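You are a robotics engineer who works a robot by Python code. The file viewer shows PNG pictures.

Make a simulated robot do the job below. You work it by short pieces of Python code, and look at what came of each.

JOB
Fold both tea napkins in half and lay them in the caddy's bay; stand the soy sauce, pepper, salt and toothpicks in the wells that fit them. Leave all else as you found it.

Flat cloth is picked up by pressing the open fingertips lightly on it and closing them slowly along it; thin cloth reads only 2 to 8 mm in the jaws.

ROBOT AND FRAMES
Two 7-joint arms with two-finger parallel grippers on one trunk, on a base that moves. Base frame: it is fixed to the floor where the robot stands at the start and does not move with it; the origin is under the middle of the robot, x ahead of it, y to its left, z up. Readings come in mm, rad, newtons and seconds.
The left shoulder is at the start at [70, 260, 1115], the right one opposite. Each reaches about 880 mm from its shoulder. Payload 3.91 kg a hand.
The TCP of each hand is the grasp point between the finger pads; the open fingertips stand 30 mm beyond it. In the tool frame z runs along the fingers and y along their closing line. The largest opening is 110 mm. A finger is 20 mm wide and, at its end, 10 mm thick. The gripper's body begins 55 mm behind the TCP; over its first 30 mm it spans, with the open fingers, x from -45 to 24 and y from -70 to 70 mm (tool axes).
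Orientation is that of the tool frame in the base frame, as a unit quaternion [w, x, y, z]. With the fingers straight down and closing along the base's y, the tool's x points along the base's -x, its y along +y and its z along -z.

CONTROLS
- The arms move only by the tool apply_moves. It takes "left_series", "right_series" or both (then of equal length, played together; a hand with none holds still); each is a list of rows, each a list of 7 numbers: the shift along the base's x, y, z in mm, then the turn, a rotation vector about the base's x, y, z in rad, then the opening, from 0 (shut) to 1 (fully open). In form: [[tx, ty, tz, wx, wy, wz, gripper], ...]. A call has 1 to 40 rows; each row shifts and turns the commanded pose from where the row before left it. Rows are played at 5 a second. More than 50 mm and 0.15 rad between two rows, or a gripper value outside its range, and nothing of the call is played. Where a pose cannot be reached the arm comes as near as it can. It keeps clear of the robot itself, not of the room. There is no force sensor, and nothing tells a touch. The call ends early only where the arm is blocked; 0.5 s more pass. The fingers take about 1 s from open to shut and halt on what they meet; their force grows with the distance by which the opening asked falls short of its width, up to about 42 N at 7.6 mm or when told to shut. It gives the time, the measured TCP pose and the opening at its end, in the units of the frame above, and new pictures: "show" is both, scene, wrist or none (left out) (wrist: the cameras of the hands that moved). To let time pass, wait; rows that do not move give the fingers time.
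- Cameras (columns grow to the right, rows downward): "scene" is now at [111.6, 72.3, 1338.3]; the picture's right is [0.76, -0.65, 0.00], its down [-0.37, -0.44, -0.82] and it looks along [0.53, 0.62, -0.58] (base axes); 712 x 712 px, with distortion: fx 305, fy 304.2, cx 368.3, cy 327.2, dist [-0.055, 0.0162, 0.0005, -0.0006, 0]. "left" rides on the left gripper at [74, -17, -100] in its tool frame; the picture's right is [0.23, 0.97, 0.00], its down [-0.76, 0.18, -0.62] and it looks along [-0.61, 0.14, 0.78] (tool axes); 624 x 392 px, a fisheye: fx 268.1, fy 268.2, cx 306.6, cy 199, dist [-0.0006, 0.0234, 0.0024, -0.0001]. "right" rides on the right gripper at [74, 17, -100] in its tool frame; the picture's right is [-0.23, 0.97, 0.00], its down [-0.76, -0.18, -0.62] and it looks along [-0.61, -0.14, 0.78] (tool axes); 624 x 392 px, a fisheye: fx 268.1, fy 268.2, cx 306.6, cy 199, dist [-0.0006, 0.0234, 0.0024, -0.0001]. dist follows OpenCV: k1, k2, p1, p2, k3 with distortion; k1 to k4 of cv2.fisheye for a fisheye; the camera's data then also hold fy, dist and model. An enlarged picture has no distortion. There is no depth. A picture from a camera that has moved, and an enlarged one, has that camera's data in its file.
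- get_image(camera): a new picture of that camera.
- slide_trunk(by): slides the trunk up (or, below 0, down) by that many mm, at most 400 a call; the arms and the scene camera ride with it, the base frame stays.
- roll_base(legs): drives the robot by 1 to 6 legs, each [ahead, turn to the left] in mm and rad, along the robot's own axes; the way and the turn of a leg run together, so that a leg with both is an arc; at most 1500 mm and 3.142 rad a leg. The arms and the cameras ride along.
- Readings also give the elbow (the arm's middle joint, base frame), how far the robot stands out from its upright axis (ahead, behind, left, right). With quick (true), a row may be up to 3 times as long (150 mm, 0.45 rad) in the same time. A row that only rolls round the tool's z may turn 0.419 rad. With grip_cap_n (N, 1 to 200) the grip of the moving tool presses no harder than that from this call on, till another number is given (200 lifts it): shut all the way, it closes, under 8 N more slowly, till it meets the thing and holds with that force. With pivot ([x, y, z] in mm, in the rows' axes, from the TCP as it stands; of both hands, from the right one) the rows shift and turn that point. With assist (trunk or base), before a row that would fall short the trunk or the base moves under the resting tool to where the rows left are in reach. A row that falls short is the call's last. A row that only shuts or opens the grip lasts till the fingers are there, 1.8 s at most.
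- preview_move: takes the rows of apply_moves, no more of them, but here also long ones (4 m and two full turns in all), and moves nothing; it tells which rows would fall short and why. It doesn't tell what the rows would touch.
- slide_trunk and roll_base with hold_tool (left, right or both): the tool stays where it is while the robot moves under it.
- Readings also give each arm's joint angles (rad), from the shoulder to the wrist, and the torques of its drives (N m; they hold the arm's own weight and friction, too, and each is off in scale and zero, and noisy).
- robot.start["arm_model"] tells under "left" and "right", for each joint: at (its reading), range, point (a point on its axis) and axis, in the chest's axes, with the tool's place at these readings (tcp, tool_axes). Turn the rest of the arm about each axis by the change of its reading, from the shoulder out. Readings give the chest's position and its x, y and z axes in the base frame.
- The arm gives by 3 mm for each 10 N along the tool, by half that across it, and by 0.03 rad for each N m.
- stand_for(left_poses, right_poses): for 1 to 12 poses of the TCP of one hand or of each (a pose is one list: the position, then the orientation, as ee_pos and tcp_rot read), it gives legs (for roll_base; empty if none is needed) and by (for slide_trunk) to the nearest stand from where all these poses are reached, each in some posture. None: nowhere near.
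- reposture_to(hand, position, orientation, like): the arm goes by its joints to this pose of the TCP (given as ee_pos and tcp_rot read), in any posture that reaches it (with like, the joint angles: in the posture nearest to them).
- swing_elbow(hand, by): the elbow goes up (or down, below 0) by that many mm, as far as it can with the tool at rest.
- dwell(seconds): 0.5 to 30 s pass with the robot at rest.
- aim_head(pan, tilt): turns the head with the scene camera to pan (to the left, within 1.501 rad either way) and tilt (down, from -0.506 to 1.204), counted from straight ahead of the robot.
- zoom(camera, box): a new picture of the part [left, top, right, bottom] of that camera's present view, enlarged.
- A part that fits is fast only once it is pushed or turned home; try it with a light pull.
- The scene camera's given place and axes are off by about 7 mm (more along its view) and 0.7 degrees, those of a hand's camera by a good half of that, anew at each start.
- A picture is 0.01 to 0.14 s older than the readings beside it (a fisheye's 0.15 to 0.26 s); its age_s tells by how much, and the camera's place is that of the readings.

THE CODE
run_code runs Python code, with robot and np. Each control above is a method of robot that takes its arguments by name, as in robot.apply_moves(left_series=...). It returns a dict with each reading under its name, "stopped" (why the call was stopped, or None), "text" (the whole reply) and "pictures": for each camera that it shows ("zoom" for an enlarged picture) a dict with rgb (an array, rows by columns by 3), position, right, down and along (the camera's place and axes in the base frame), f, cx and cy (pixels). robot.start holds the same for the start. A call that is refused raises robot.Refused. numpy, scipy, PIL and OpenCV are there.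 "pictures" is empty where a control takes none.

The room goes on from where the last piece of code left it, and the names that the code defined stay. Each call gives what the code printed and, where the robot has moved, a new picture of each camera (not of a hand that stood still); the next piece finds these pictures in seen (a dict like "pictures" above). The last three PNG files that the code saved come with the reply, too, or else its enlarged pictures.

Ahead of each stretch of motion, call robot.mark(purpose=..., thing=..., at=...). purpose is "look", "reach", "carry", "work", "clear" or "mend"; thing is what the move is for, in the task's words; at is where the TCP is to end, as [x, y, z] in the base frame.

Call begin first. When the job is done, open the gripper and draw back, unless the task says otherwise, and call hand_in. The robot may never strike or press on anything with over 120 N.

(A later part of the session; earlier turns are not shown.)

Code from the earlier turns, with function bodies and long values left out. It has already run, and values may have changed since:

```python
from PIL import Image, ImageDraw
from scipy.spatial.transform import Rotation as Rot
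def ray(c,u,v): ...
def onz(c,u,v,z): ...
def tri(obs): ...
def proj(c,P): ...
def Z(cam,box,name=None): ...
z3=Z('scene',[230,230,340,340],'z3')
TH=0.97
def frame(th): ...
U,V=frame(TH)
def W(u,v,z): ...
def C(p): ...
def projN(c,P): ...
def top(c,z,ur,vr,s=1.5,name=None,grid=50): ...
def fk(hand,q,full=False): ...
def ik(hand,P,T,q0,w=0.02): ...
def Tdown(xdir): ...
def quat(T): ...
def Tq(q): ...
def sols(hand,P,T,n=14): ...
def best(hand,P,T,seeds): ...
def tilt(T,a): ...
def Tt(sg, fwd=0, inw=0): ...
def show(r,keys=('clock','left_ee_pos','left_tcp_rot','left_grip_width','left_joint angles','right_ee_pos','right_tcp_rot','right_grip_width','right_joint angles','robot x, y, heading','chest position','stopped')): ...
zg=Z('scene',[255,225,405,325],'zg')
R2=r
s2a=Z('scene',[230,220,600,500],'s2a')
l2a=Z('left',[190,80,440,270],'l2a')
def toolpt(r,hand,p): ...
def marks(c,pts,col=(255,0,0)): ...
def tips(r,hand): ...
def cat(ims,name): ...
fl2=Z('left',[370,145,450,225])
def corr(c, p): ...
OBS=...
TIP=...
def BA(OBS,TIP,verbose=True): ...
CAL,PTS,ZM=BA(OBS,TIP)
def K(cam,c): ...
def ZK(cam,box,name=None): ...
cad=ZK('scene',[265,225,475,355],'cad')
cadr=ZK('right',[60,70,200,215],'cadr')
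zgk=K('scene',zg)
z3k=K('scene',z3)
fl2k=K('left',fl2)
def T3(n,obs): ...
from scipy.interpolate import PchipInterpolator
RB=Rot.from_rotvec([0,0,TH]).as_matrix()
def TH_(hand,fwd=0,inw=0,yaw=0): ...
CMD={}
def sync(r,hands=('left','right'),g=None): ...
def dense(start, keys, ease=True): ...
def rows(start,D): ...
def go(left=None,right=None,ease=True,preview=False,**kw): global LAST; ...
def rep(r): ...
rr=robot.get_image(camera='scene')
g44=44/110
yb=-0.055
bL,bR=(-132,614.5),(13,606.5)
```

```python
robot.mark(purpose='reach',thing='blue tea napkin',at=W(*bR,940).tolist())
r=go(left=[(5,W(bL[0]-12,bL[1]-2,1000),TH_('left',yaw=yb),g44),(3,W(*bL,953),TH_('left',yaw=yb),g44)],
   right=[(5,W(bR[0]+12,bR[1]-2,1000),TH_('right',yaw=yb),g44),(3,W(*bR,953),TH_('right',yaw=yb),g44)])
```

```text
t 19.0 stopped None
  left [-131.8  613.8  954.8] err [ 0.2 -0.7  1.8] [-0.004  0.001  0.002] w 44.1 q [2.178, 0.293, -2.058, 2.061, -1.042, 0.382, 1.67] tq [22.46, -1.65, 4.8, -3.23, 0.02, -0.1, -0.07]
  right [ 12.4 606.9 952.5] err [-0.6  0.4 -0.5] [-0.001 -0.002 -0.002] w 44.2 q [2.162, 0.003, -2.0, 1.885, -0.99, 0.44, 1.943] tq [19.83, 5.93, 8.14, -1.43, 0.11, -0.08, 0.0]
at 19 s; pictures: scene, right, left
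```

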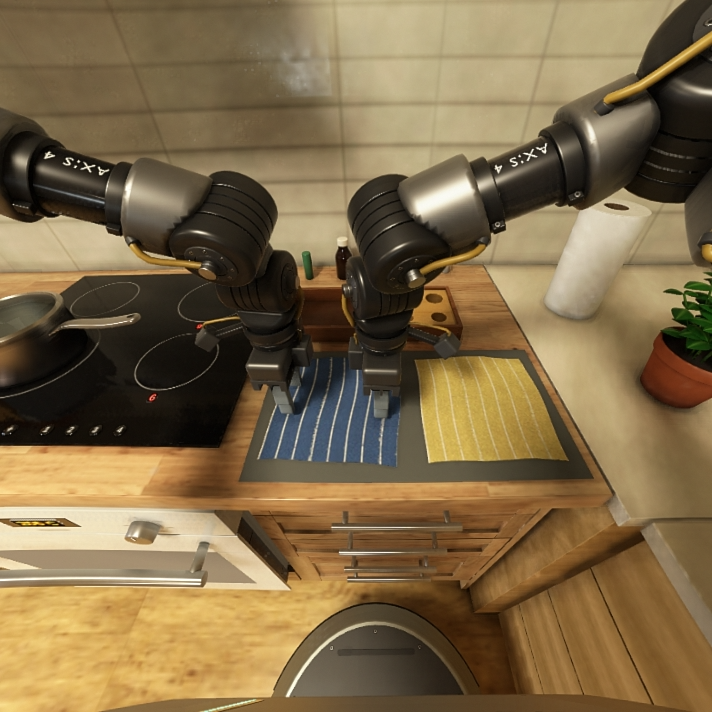

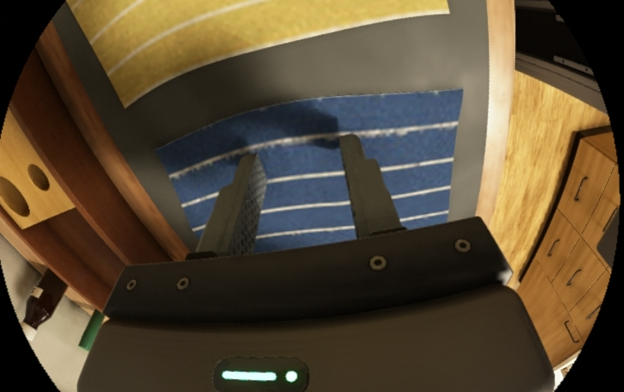

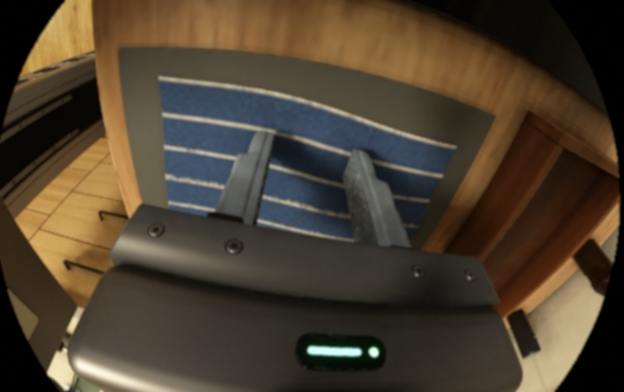

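```python
R3=r
l3a=Z('left',[100,25,200,125]);l3b=Z('left',[420,85,520,185]);r3a=Z('right',[100,80,200,180]);r3b=Z('right',[400,0,500,110])
cat([marks(K('left',c),PTS.values()) for c in (l3a,l3b)],'a')
cat([marks(K('right',c),PTS.values()) for c in (r3a,r3b)],'b')
```

```text
at 19 s; pictures: a.png, b.png
```

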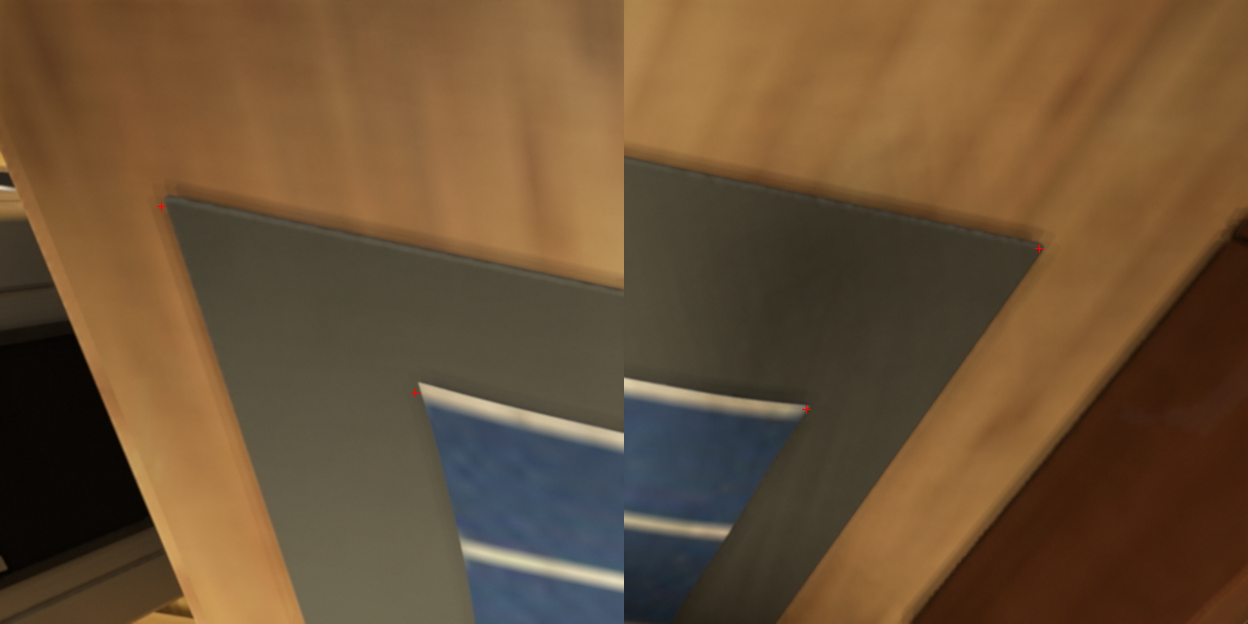

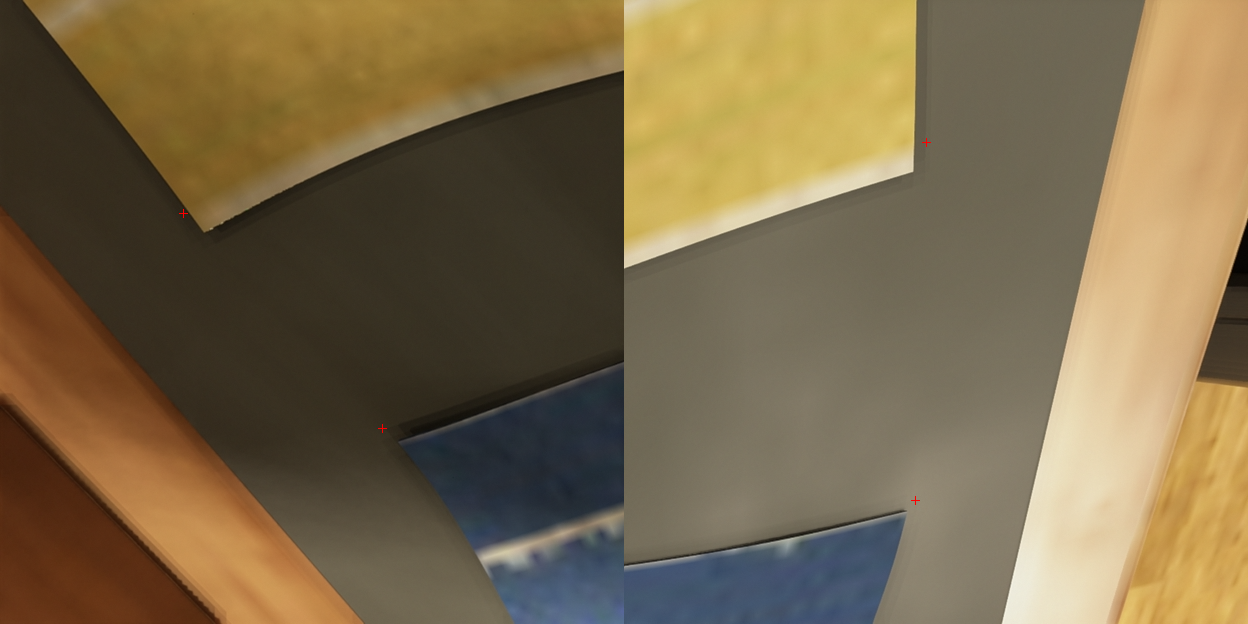

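```python
OBS+=[('left',l3a,1,dict(mnl=(165,198),bnl=(418,382))),('left',l3b,1,dict(mfl=(420,247),bfl=(185,406))),
('right',r3a,1,dict(yfl=(205,232),bfr=(398,441))),('right',r3b,1,dict(ynl=(289,171),bnr=(282,512)))]
CAL,PTS,ZM=BA(OBS,TIP)
for n,p in PTS.items(): print(n,C(p).round(1))
for cn,(ca,pa),(cb,pb) in (('left',(l3a,(418,382)),(l3b,(185,406))),('right',(r3a,(398,441)),(r3b,(282,512)))):
    for z in (908,910,912):
        a=onz(K(cn,ca),*pa,z);b=onz(K(cn,cb),*pb,z);print(cn,z,np.linalg.norm(a-b).round(1),C((a+b)/2).round(1))
print(np.linalg.norm(PTS['bnl']-PTS['bfl']),np.linalg.norm(PTS['bnr']-PTS['bfr']))
```

```text
rms 0.6167597858752519 max 2.1977137631072967
scene [-1.667 -2.354  3.475] [-3.8   -4.832 15.233]
left [-1.488  2.992 -5.067] [-2.852 -6.786 -0.166]
right [ 4.322  2.551 -1.053] [  3.598  -4.728 -12.56 ]
odo [ 0.464 -0.651  0.001] tip [-0.363  0.784 -1.566] mat z 910.6214412164296 +- 1.5226810174696053
bfl [-153.1  713.   912. ]
bfr [ 43.3 702.1 911.5]
bnl [-166.7  515.   912.7]
bnr [ 30.5 502.8 912.5]
mfl [-182.6  733.8  910.6]
mfr [297.9 730.6 910.6]
mnl [-184.2  484.5  910.6]
mnr [296.2 481.2 910.6]
yfl [ 77.8 706.5 912.1]
yfr [276.5 705.1 911.8]
ynl [ 74.6 507.7 912.6]
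ynr [273.2 505.3 912.4]
left 908 203.9 [-158.8  614.4  908. ]
left 910 201.3 [-159.4  614.2  910. ]
left 912 198.6 [-160.1  614.   912. ]
right 908 204.1 [ 34.9 602.6 908. ]
right 910 201.3 [ 35.6 602.4 910. ]
right 912 198.6 [ 36.2 602.1 912. ]
198.4407297750284 199.7179227033348
at 19 s; pictures: none, as the robot has not moved
```

```python
sync(R3)
for h in CMD: CMD[h][2]=g44
robot.mark(purpose='reach',thing='blue tea napkin',at=W(*bR,939.5).tolist())
r=go(left=[(3,W(*bL,939.5),TH_('left',yaw=yb),g44)],right=[(3,W(*bR,939.5),TH_('right',yaw=yb),g44)])
```

```text
t 20.1 stopped None
  left [-131.1  613.2  943.9] err [ 0.9 -1.3  4.4] [ 0.006 -0.     0.002] w 43.7 q [2.15, 0.29, -2.065, 2.065, -1.038, 0.342, 1.674] tq [17.51, -2.58, 3.92, -1.64, 0.22, 0.01, -0.14]
  right [ 12.6 606.6 942.2] err [-0.4  0.1  2.7] [ 0.001 -0.002 -0.002] w 44.1 q [2.142, 0.0, -2.009, 1.883, -0.988, 0.415, 1.941] tq [17.51, 3.55, 6.76, -0.59, 0.25, 0.0, 0.01]
at 20 s; pictures: scene, right, left
```

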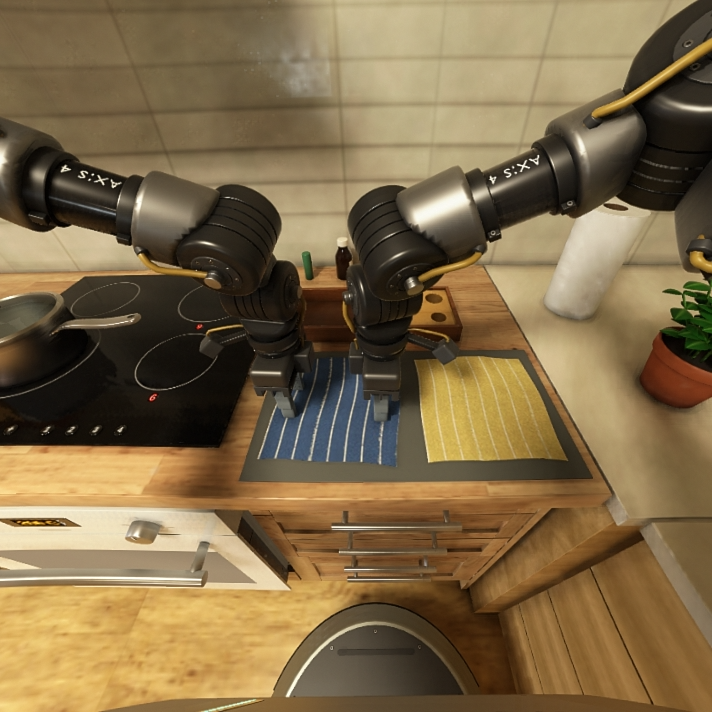

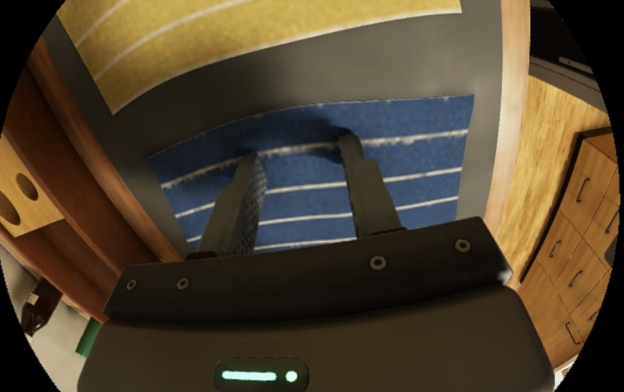

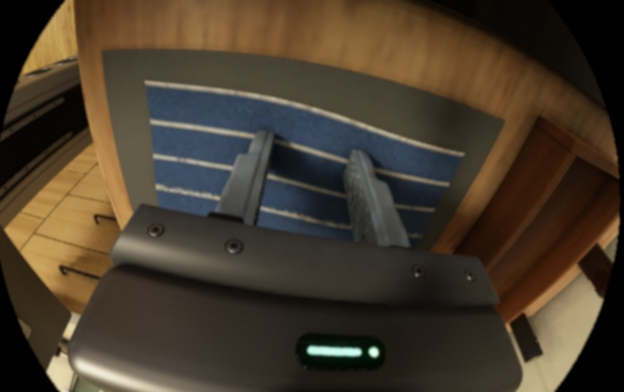

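```python
robot.mark(purpose='work',thing='blue tea napkin',at=W(*bR,941).tolist())
r=go(left=[(1,W(*bL,941.6),TH_('left',yaw=yb),g44),(10,W(*bL,941.6),TH_('left',yaw=yb),0),(2,W(*bL,941.6),TH_('left',yaw=yb),0)],
     right=[(1,W(*bR,940),TH_('right',yaw=yb),g44),(10,W(*bR,940),TH_('right',yaw=yb),0),(2,W(*bR,940),TH_('right',yaw=yb),0)],ease=False)
a=Z('scene',[240,330,430,490],'a')
```

```text
t 28.0 stopped None
  left [-131.   613.2  944.1] err [ 1.  -1.3  2.5] [0.008 0.    0.004] w 4.3 q [2.15, 0.29, -2.063, 2.063, -1.042, 0.342, 1.674] tq [21.05, -1.95, 4.61, -2.24, 0.03, 0.18, -0.14]
  right [ 12.7 606.2 942.2] err [-0.3 -0.3  2.2] [0.003 0.005 0.   ] w 2.3 q [2.14, 0.007, -2.005, 1.89, -0.984, 0.41, 1.941] tq [17.78, 4.42, 5.49, -0.95, -0.33, -0.24, -0.05]
at 28 s; pictures: scene, right, left, a.png
```

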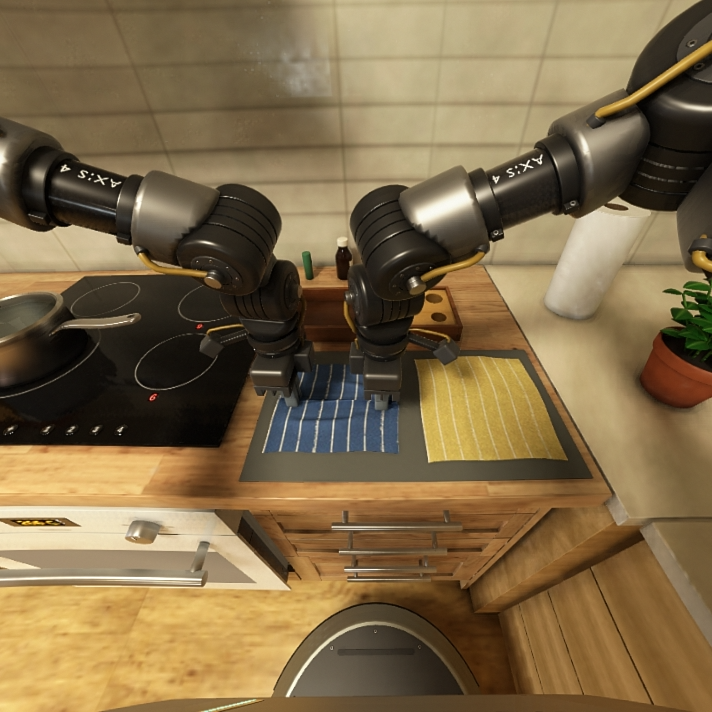

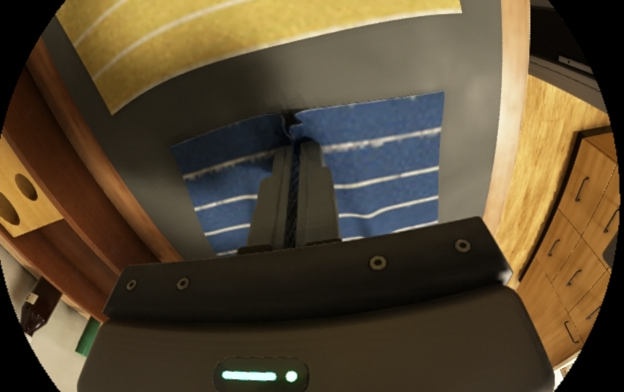

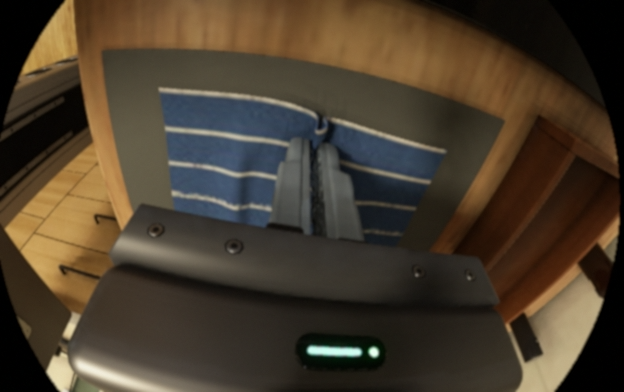

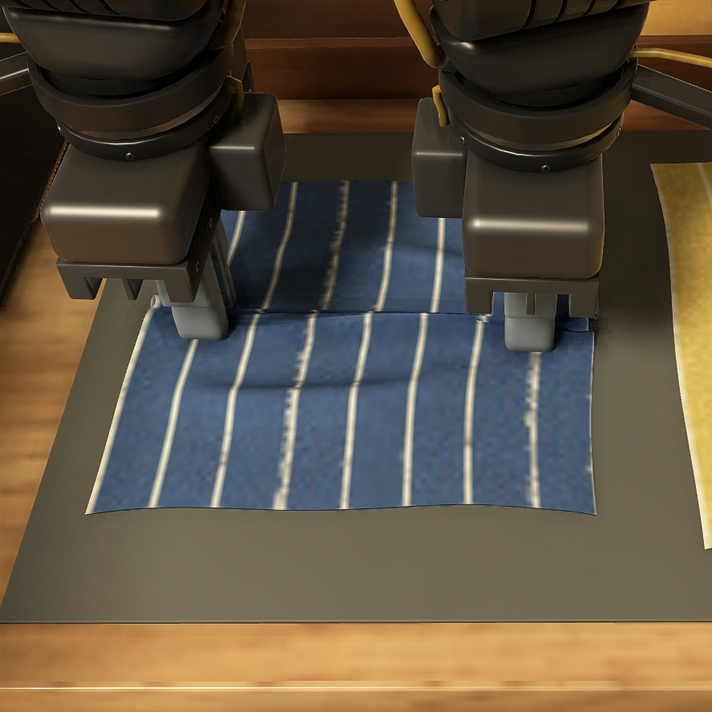

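```python
UB=-75.3;HS=72.3
robot.mark(purpose='work',thing='blue tea napkin',at=W(UB+HS,670,1068).tolist())
r=go(left=[(6,W(bL[0],bL[1],1030),TH_('left',yaw=yb),0),(5,W(UB-HS,670,1068),TH_('left',.03),0)],
     right=[(6,W(bR[0],bR[1],1030),TH_('right',yaw=yb),0),(5,W(UB+HS,670,1068),TH_('right',.03),0)])
a=Z('scene',[230,270,430,470],'a')
b=Z('right',[180,40,420,260]);c=Z('left',[200,40,440,260]);cat([Image.fromarray(b['rgb']),Image.fromarray(c['rgb'])],'b')
```

```text
t 30.7 stopped None
  left [-148.8  670.6 1067. ] err [-1.2  0.6 -1. ] [ 0.002 -0.003 -0.005] w 1.9 q [2.365, 0.283, -2.084, 1.778, -1.15, 0.653, 1.436] tq [23.69, -2.45, 4.53, -5.95, -0.02, -0.04, -0.09]
  right [  -3.9  670.  1067.3] err [-0.9 -0.  -0.7] [ 0.003 -0.005  0.004] w 2.0 q [2.353, -0.075, -2.066, 1.518, -1.052, 0.775, 1.606] tq [19.83, 8.2, 6.9, -2.7, 0.06, -0.11, 0.01]
at 31 s; pictures: scene, right, left, a.png, b.png
```

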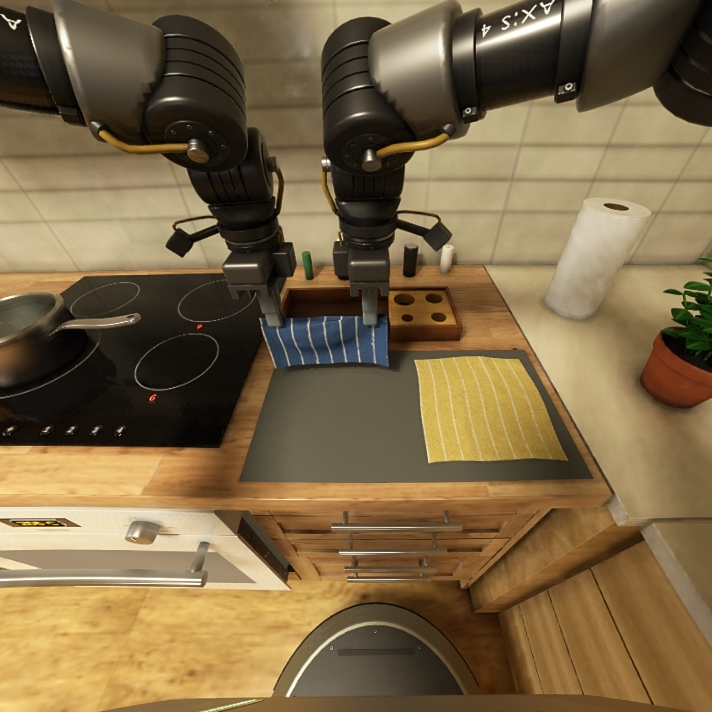

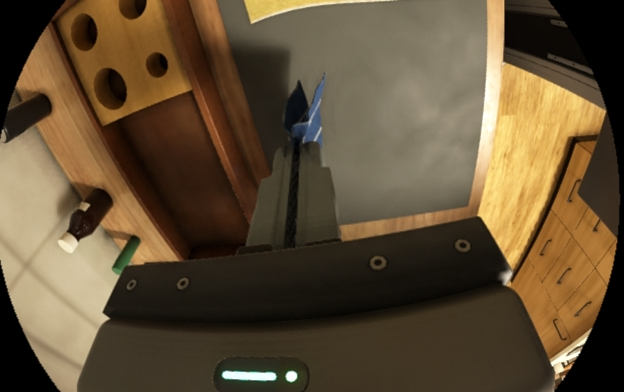

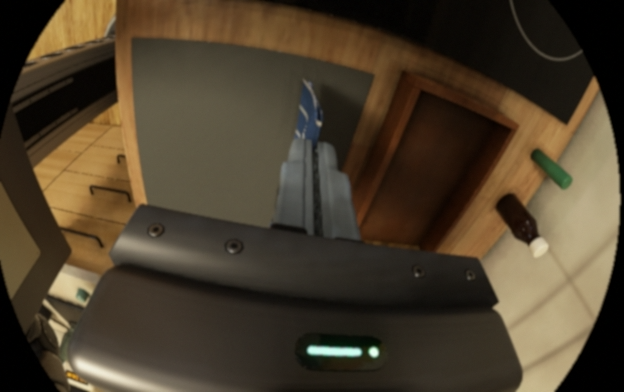

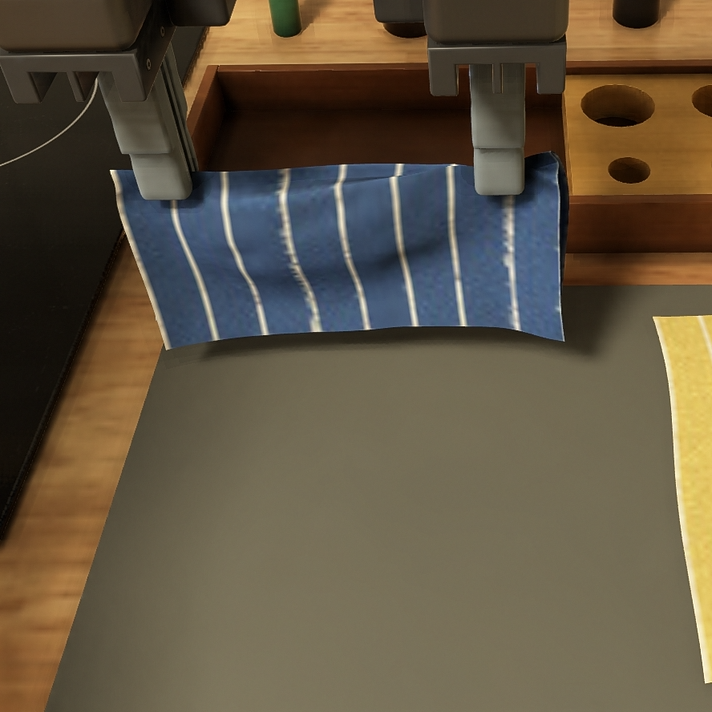

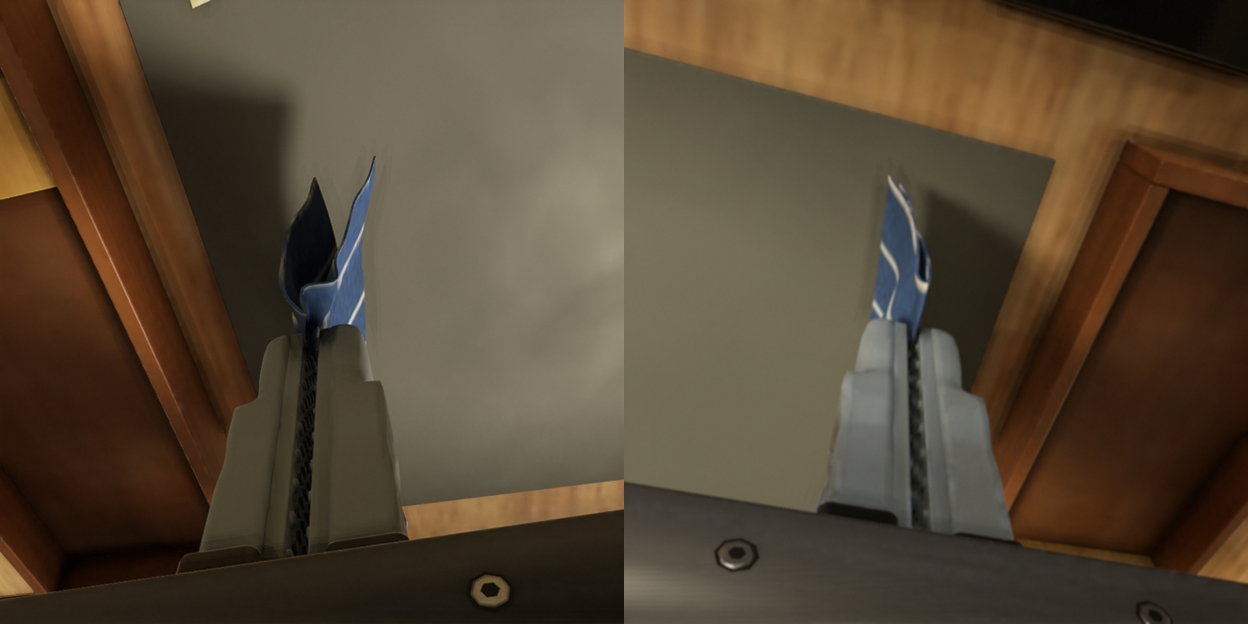

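```python
ak,bk,ck=K('scene',a),K('right',b),K('left',c)
T3('low right near',[(ak,564,342),(bk,376,155)])
T3('low left',[(ak,166,349),(ck,263,175)])
T3('up left',[(ak,111,170),(ck,300,285)])
T3('up right',[(ak,553,152),(bk,303,295)])
print(C(onz(bk,315,178,952)))
for px in [(365,327),(260,335),(465,326)]:
    o,d=ray(ak,*px);print(C(o+d*(668-o@V)/(d@V)))
```

```text
low right near [ 25.4 650.  956.1] [0.7, 0.7]
low left [-169.1  664.4  938.3] [0.1, 0.1]
up left [-172.   671.  1045.6] [0.4, 0.4]
up right [  20.   668.6 1054. ] [0.5, 0.5]
[ 21.038 672.79  952.   ]
[-70.153 668.    948.432]
[-122.4    668.     943.617]
[-21.185 668.    948.283]
at 31 s; pictures: none, as the robot has not moved
```

```python
a=ZK('left',[275,70,350,145],'a');b=ZK('scene',[245,305,315,375],'b');c=ZK('right',[270,65,345,140],'c')
```

```text
at 31 s; pictures: a.png, b.png, c.png
```

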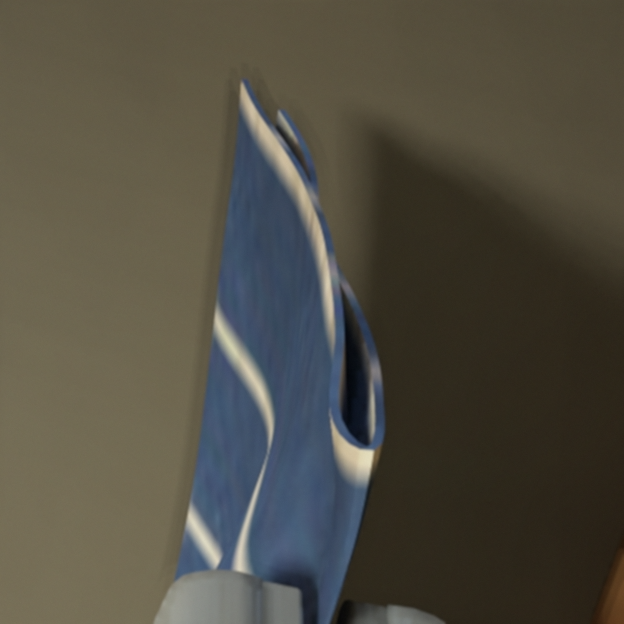

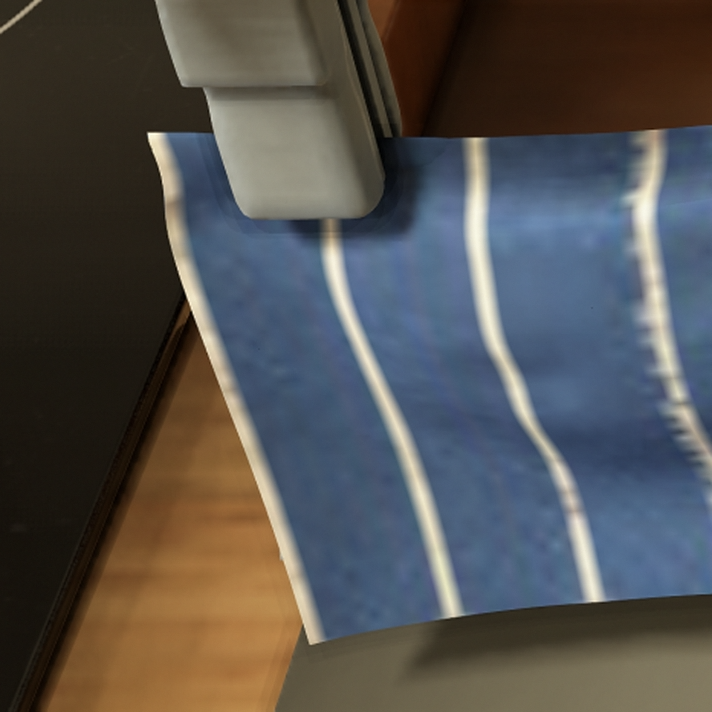

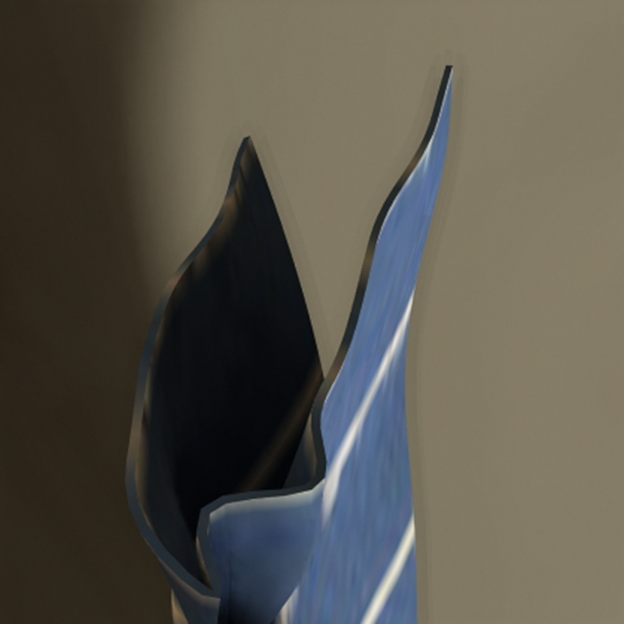

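```python
def lay(keys,ub,inw=0.04,hs=HS):
    L=[];R_=[]
    for n,v,z,f,g in keys:
        for h,s,O in (('left',-1,L),('right',1,R_)):
            T=TH_(h,f,inw if h=='right' else 0)
            O.append((n,W(ub+s*hs,v,z)-30*T[:,2],T,g))
    return dict(left=L,right=R_)
keys=[(5,775,1058,.24,0),(5,884,1040,.46,0),(3,892,1017,.46,0),(4,868,995,.43,0),(4,838,965,.37,0),(5,803,930,.30,0)]
for inw in (0,0.05): go(**lay(keys,-76.3,inw),preview=True)
```

```text
left 26 max step 26.3 0.058
right 26 max step 26.3 0.058
every row is in reach
left 26 max step 26.3 0.058
right 26 max step 26.3 0.058
every row is in reach
at 31 s; pictures: scene
```

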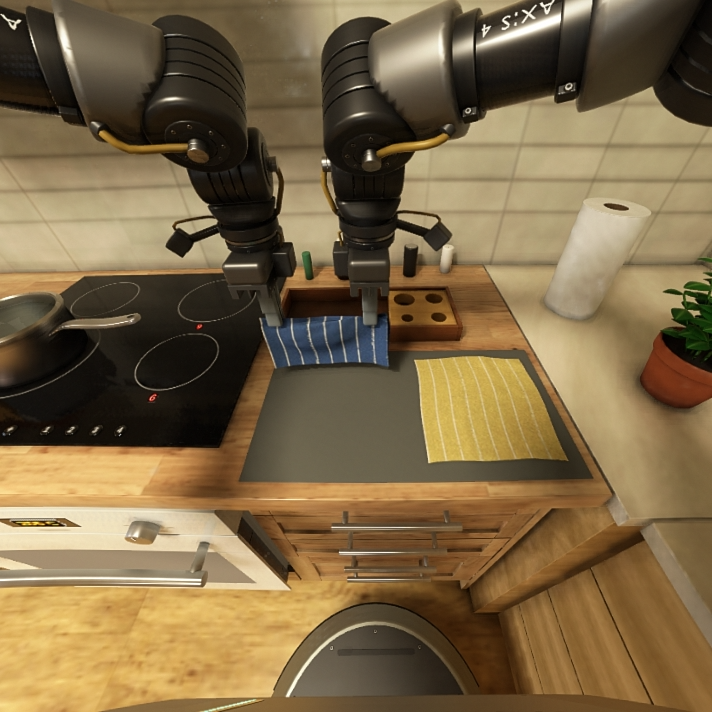

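```python
def wr(name='b',bl=[200,20,440,240],br=[180,20,420,240]):
    b=ZK('right',br);c=ZK('left',bl);cat([Image.fromarray(c['rgb']),Image.fromarray(b['rgb'])],name);return c,b
robot.mark(purpose='carry',thing='blue tea napkin',at=W(-4,794,959).tolist())
r=go(**lay([(5,775,1058,.24,0),(5,874,1046,.44,0),(3,884,1022,.46,0)],-76.3,0))
ck,bk=wr()
ak=ZK('scene',[250,220,430,370],'a')
```

```text
t 34.2 stopped None
  left [-147.6  871.7 1048.7] err [ 1.   1.  -0.2] [ 0.004 -0.002 -0.003] w 1.9 q [2.162, 0.138, -2.22, 1.244, -0.995, 0.312, 1.152] tq [29.28, -1.01, 4.17, -6.45, 0.26, -0.32, -0.11]
  right [  -3.6  871.9 1048.8] err [ 0.4  1.2 -0.1] [0.003 0.004 0.003] w 2.0 q [2.091, -0.229, -2.211, 0.869, -1.073, 0.45, 1.197] tq [25.58, 7.04, 4.95, -2.95, 0.41, -0.44, -0.04]
at 34 s; pictures: scene, right, left, b.png, a.png
```

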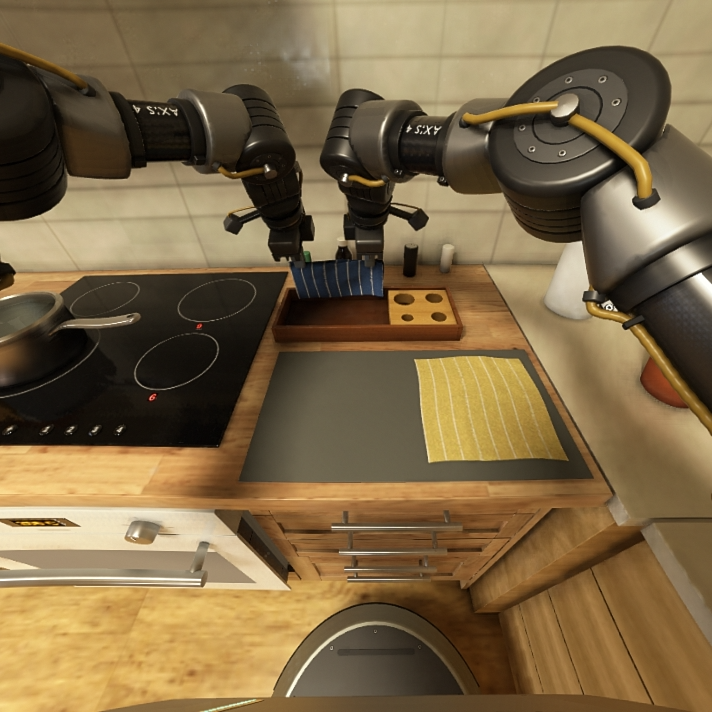

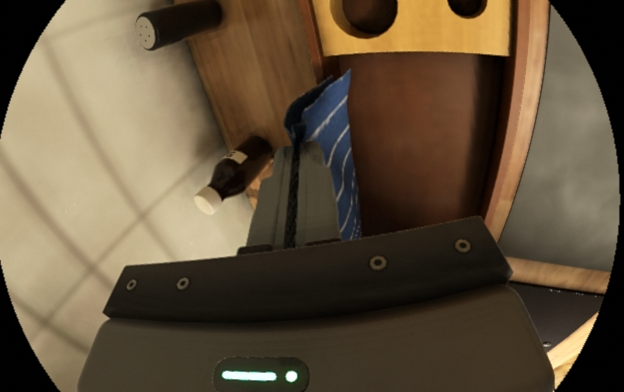

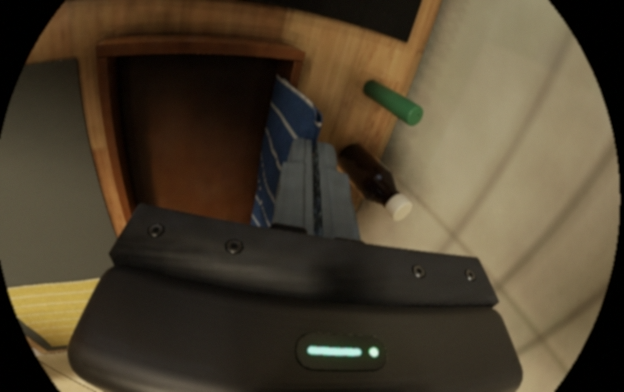

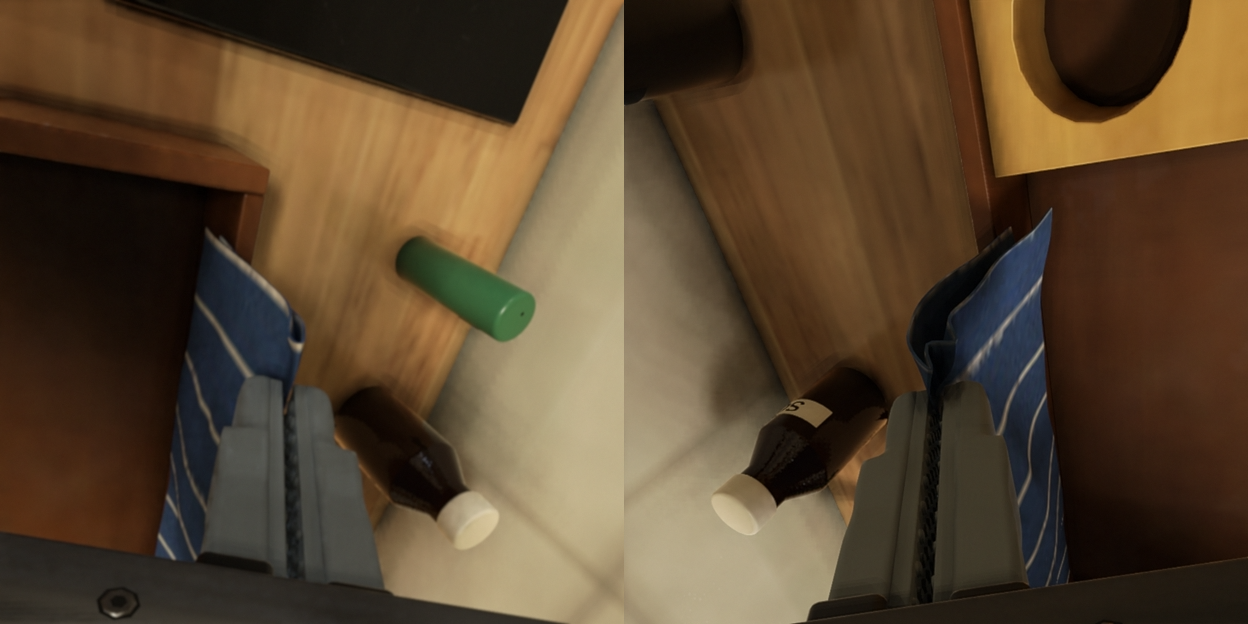

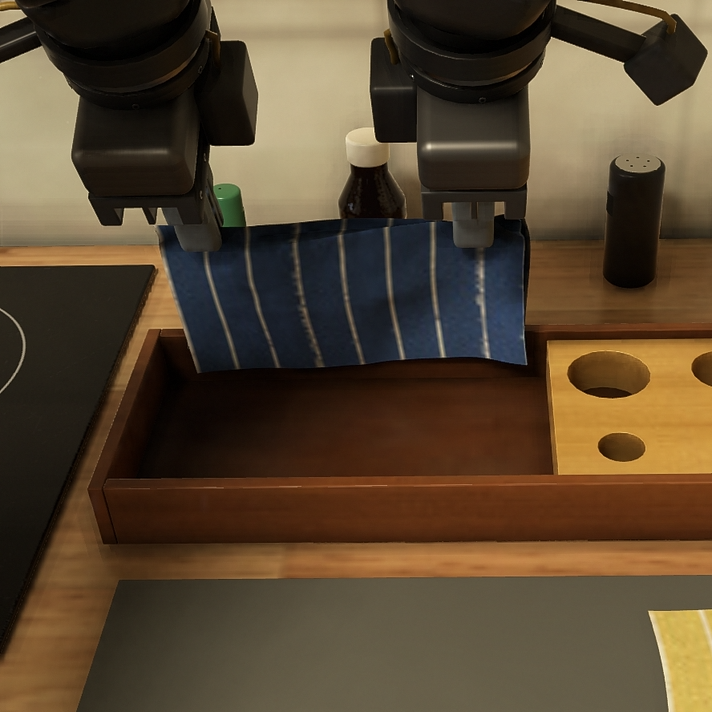

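```python
T3('low left',[(ak,198,373),(ck,206,228)]);T3('low right',[(ak,526,364),(bk,428,207)])
r=go(**lay([(3,880,1006,.46,0),(3,860,991,.43,0),(4,836,968,.38,0)],-76.8,0))
ck,bk=wr(bl=[220,20,460,240],br=[160,20,400,240])
ak=ZK('scene',[250,220,430,370],'a')
```

```text
low left [-169.   897.8  922.3] [0.6, 0.6]
low right [ 25.8 881.2 936.6] [0.1, 0.1]
t 36.9 stopped None
  left [-150.1  824.3  995.1] err [-1.  -0.6 -0.8] [-0.    -0.001 -0.006] w 1.9 q [2.133, 0.202, -2.197, 1.464, -0.995, 0.237, 1.269] tq [28.87, -1.66, 5.14, -5.48, 0.28, -0.3, -0.09]
  right [ -3.5 824.9 996.3] err [ 1.  -0.   0.4] [-0.002  0.003  0.002] w 2.0 q [2.053, -0.143, -2.101, 1.133, -1.105, 0.318, 1.326] tq [24.51, 4.79, 6.41, -2.74, 0.2, -0.25, -0.07]
at 37 s; pictures: scene, right, left, b.png, a.png
```

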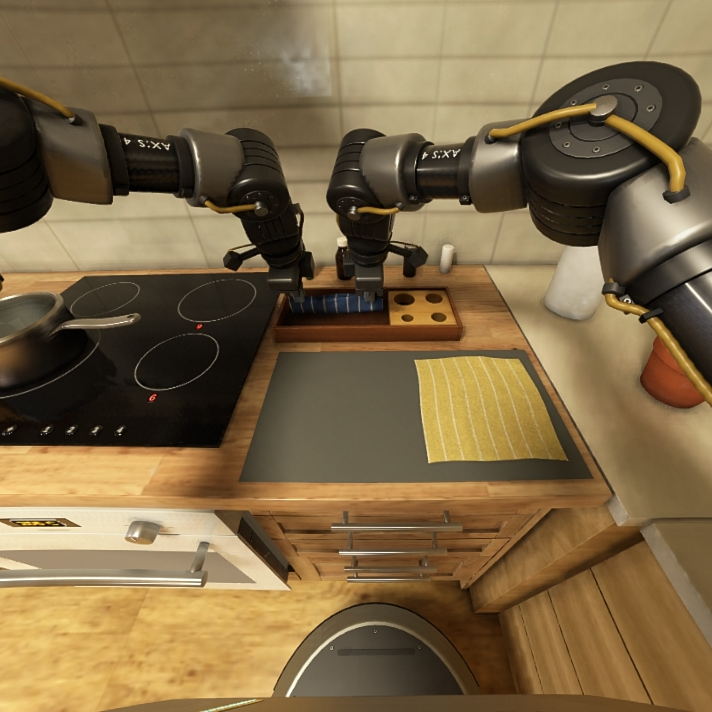

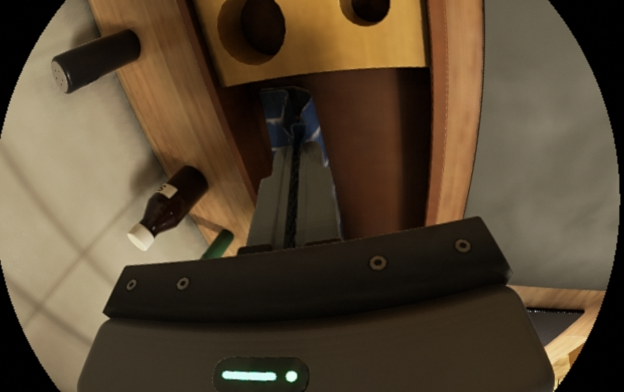

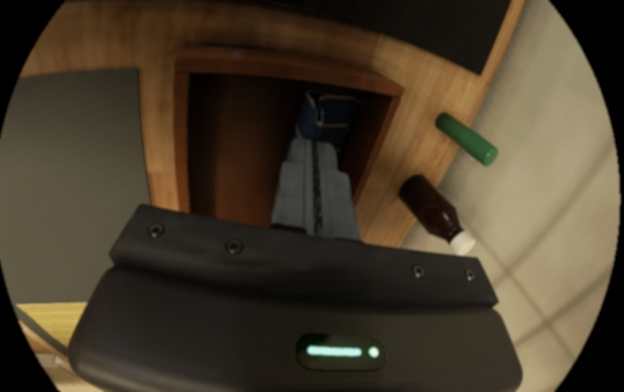

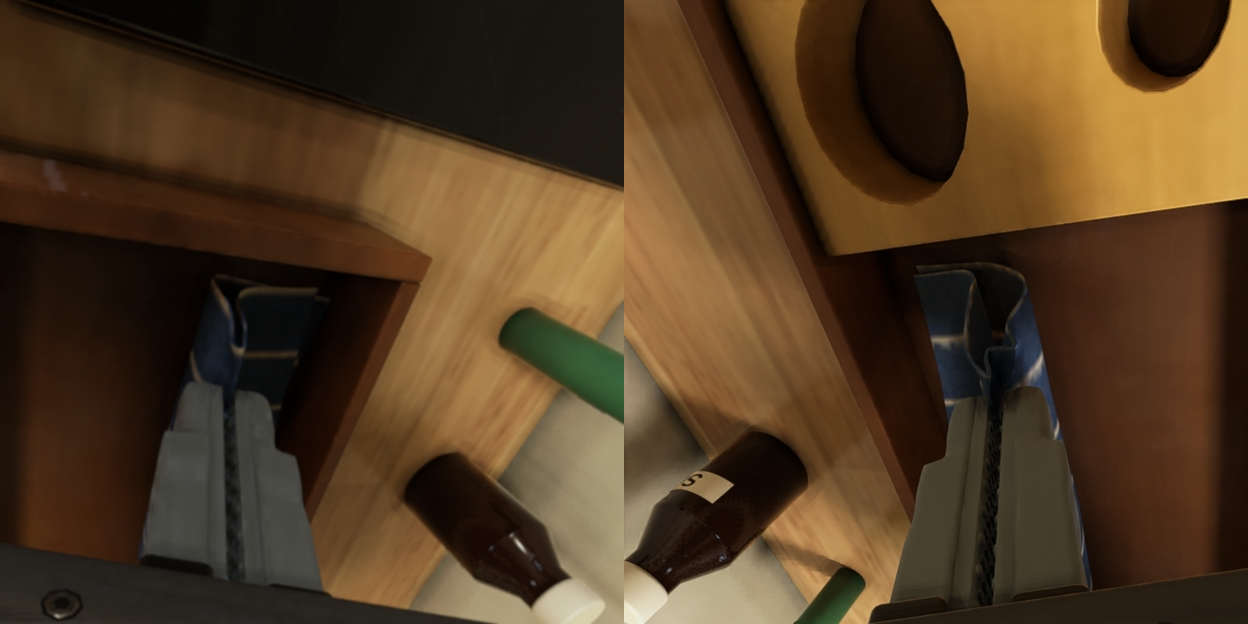

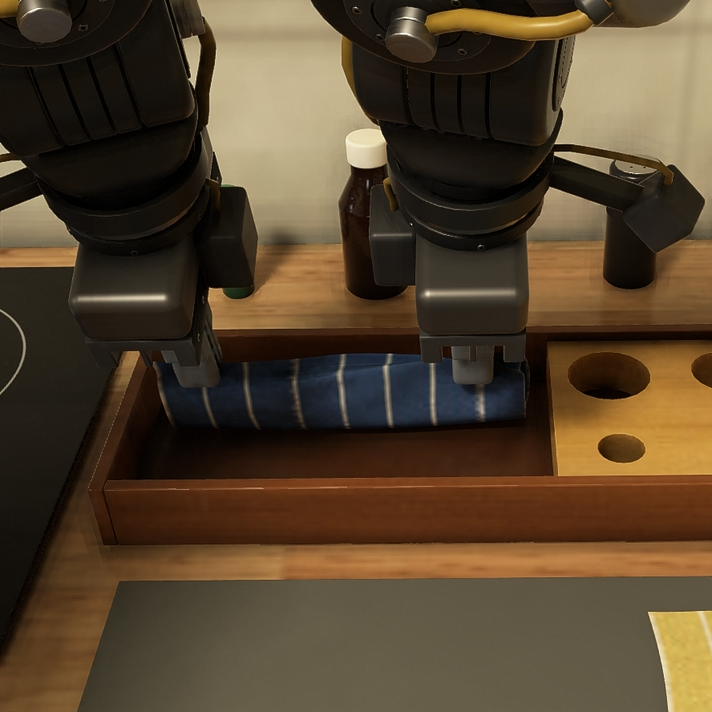

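```python
print(C(onz(ck,318,290,919)),C(onz(ck,330,298,917)),C(onz(bk,293,266,917)),C(onz(bk,292,274,919)))
r=go(**lay([(3,815,948,.36,0),(4,797,931,.34,0)],-76.8,0))
ck,bk=wr(bl=[220,20,460,240],br=[160,20,400,240])
ak=ZK('scene',[250,220,430,370],'a')
```

```text
[-172.065  890.313  919.   ] [-169.072  898.202  917.   ] [ 24.784 884.608 917.   ] [ 22.769 884.635 919.   ]
t 39.0 stopped None
  left [-148.9  787.3  958.1] err [ 0.2  0.3 -1.2] [ 0.007  0.001 -0.003] w 1.9 q [2.1, 0.246, -2.171, 1.63, -1.004, 0.145, 1.367] tq [27.81, -2.12, 5.29, -4.75, 0.1, -0.42, -0.12]
  right [ -4.3 787.1 959.1] err [ 0.2  0.1 -0.2] [0.002 0.005 0.002] w 2.0 q [2.018, -0.089, -2.046, 1.328, -1.119, 0.215, 1.443] tq [23.58, 4.16, 7.31, -2.12, 0.2, -0.23, -0.07]
at 39 s; pictures: scene, right, left, b.png, a.png
```

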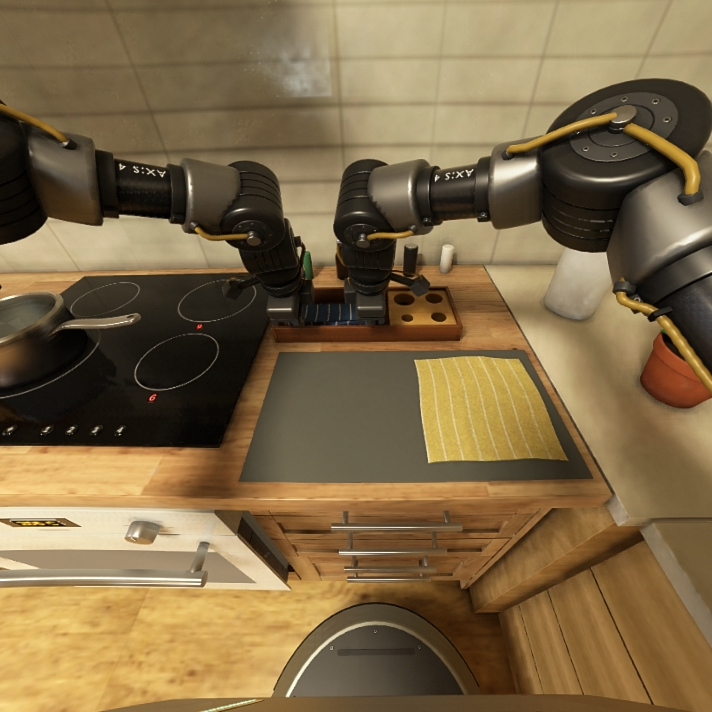

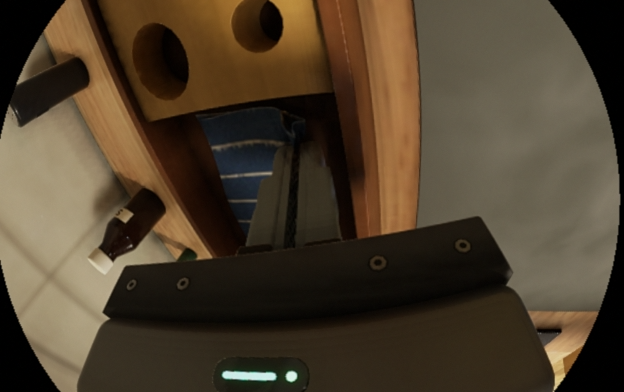

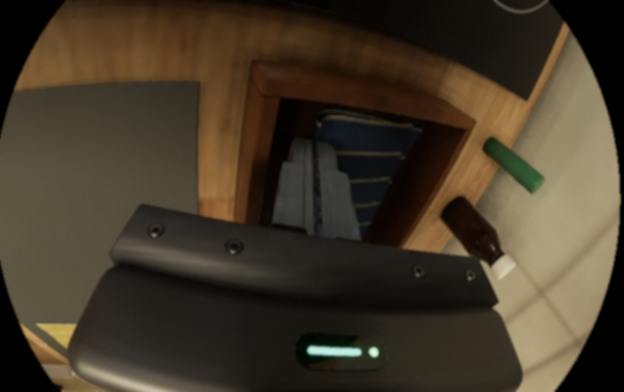

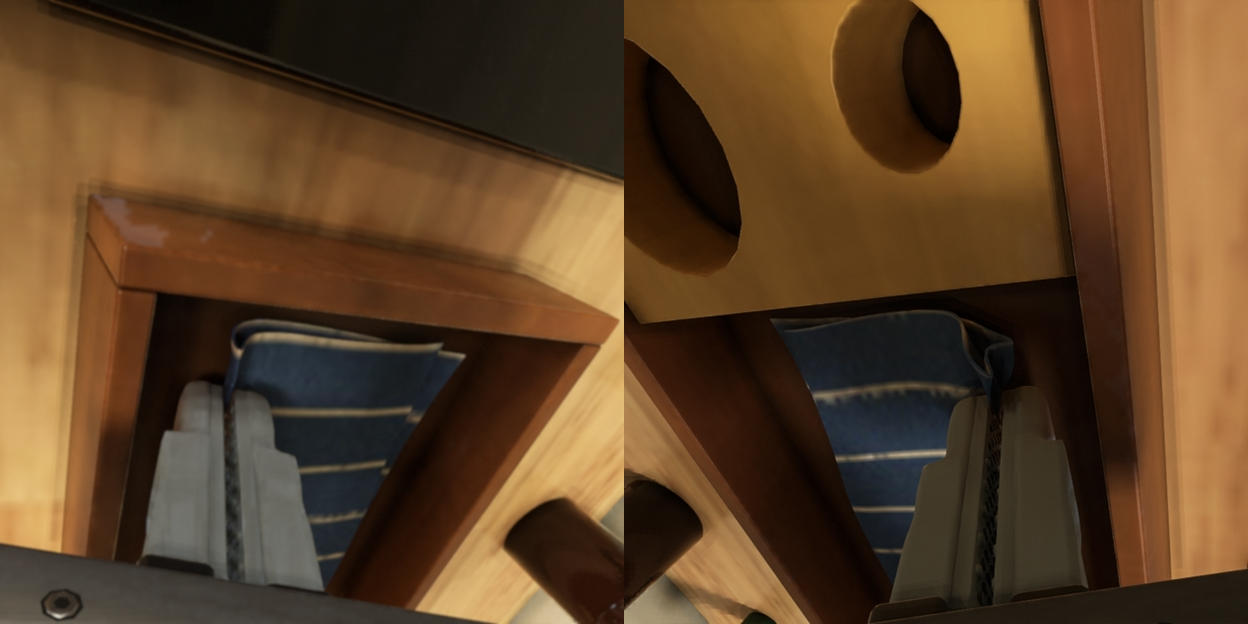

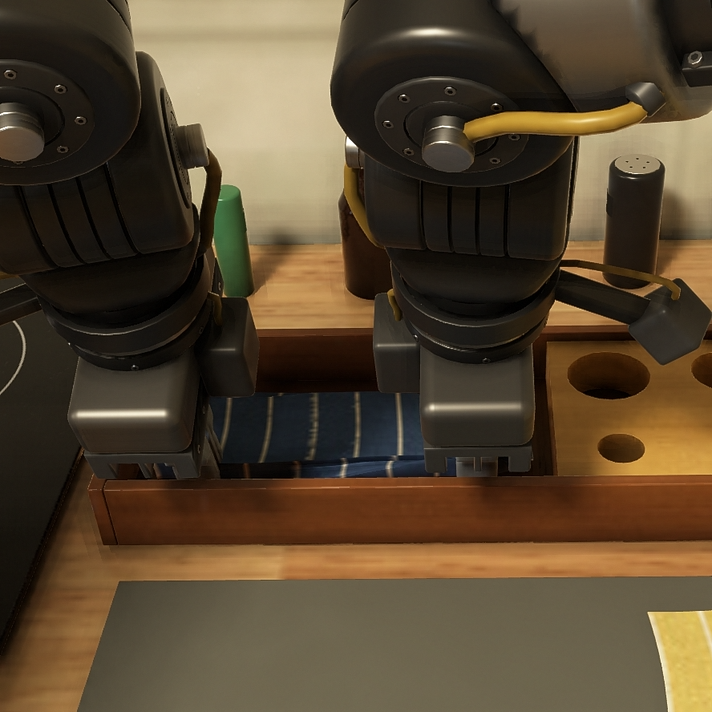

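```python
robot.mark(purpose='clear',thing='blue tea napkin',at=W(-4,775,1015).tolist())
g12=12.5/110
r=go(**lay([(1,797,931,.34,g12)],-76.8,0),ease=False)
yL,yR=(104.5,609.3),(249,607.3);yy=-0.012;g34=35/110
k=lay([(3,791,953,.33,g12),(2,775,995,.27,g12)],-76.8,0)
k['left']+=[(4,W(-60,700,1045),TH_('left',.12),g34),(5,W(yL[0]-14,yL[1]+6,1000),TH_('left',yaw=yy),g34),(3,W(*yL,953),TH_('left',yaw=yy),g34)]
k['right']+=[(4,W(92,700,1045),TH_('right',.12),g34),(5,W(yR[0]-10,yR[1]+6,1000),TH_('right',yaw=yy),g34),(3,W(*yR,953),TH_('right',yaw=yy),g34)]
p=go(**k,preview=True)
```

```text
t 39.8 stopped None
  left [-149.1  787.7  957.7] err [-0.   0.7 -1.6] [ 0.007  0.001 -0.003] w 12.9 q [2.098, 0.246, -2.171, 1.628, -1.004, 0.145, 1.365] tq [26.7, -1.45, 5.37, -4.7, 0.13, -0.32, -0.14]
  right [ -4.5 787.6 958.6] err [-0.   0.6 -0.7] [0.001 0.004 0.002] w 12.6 q [2.018, -0.091, -2.046, 1.325, -1.119, 0.216, 1.442] tq [24.37, 4.46, 7.8, -2.05, 0.12, -0.28, -0.05]
left 17 max step 43.3 0.04
right 17 max step 43.4 0.04
every row is in reach
at 40 s; pictures: scene, right, left
```

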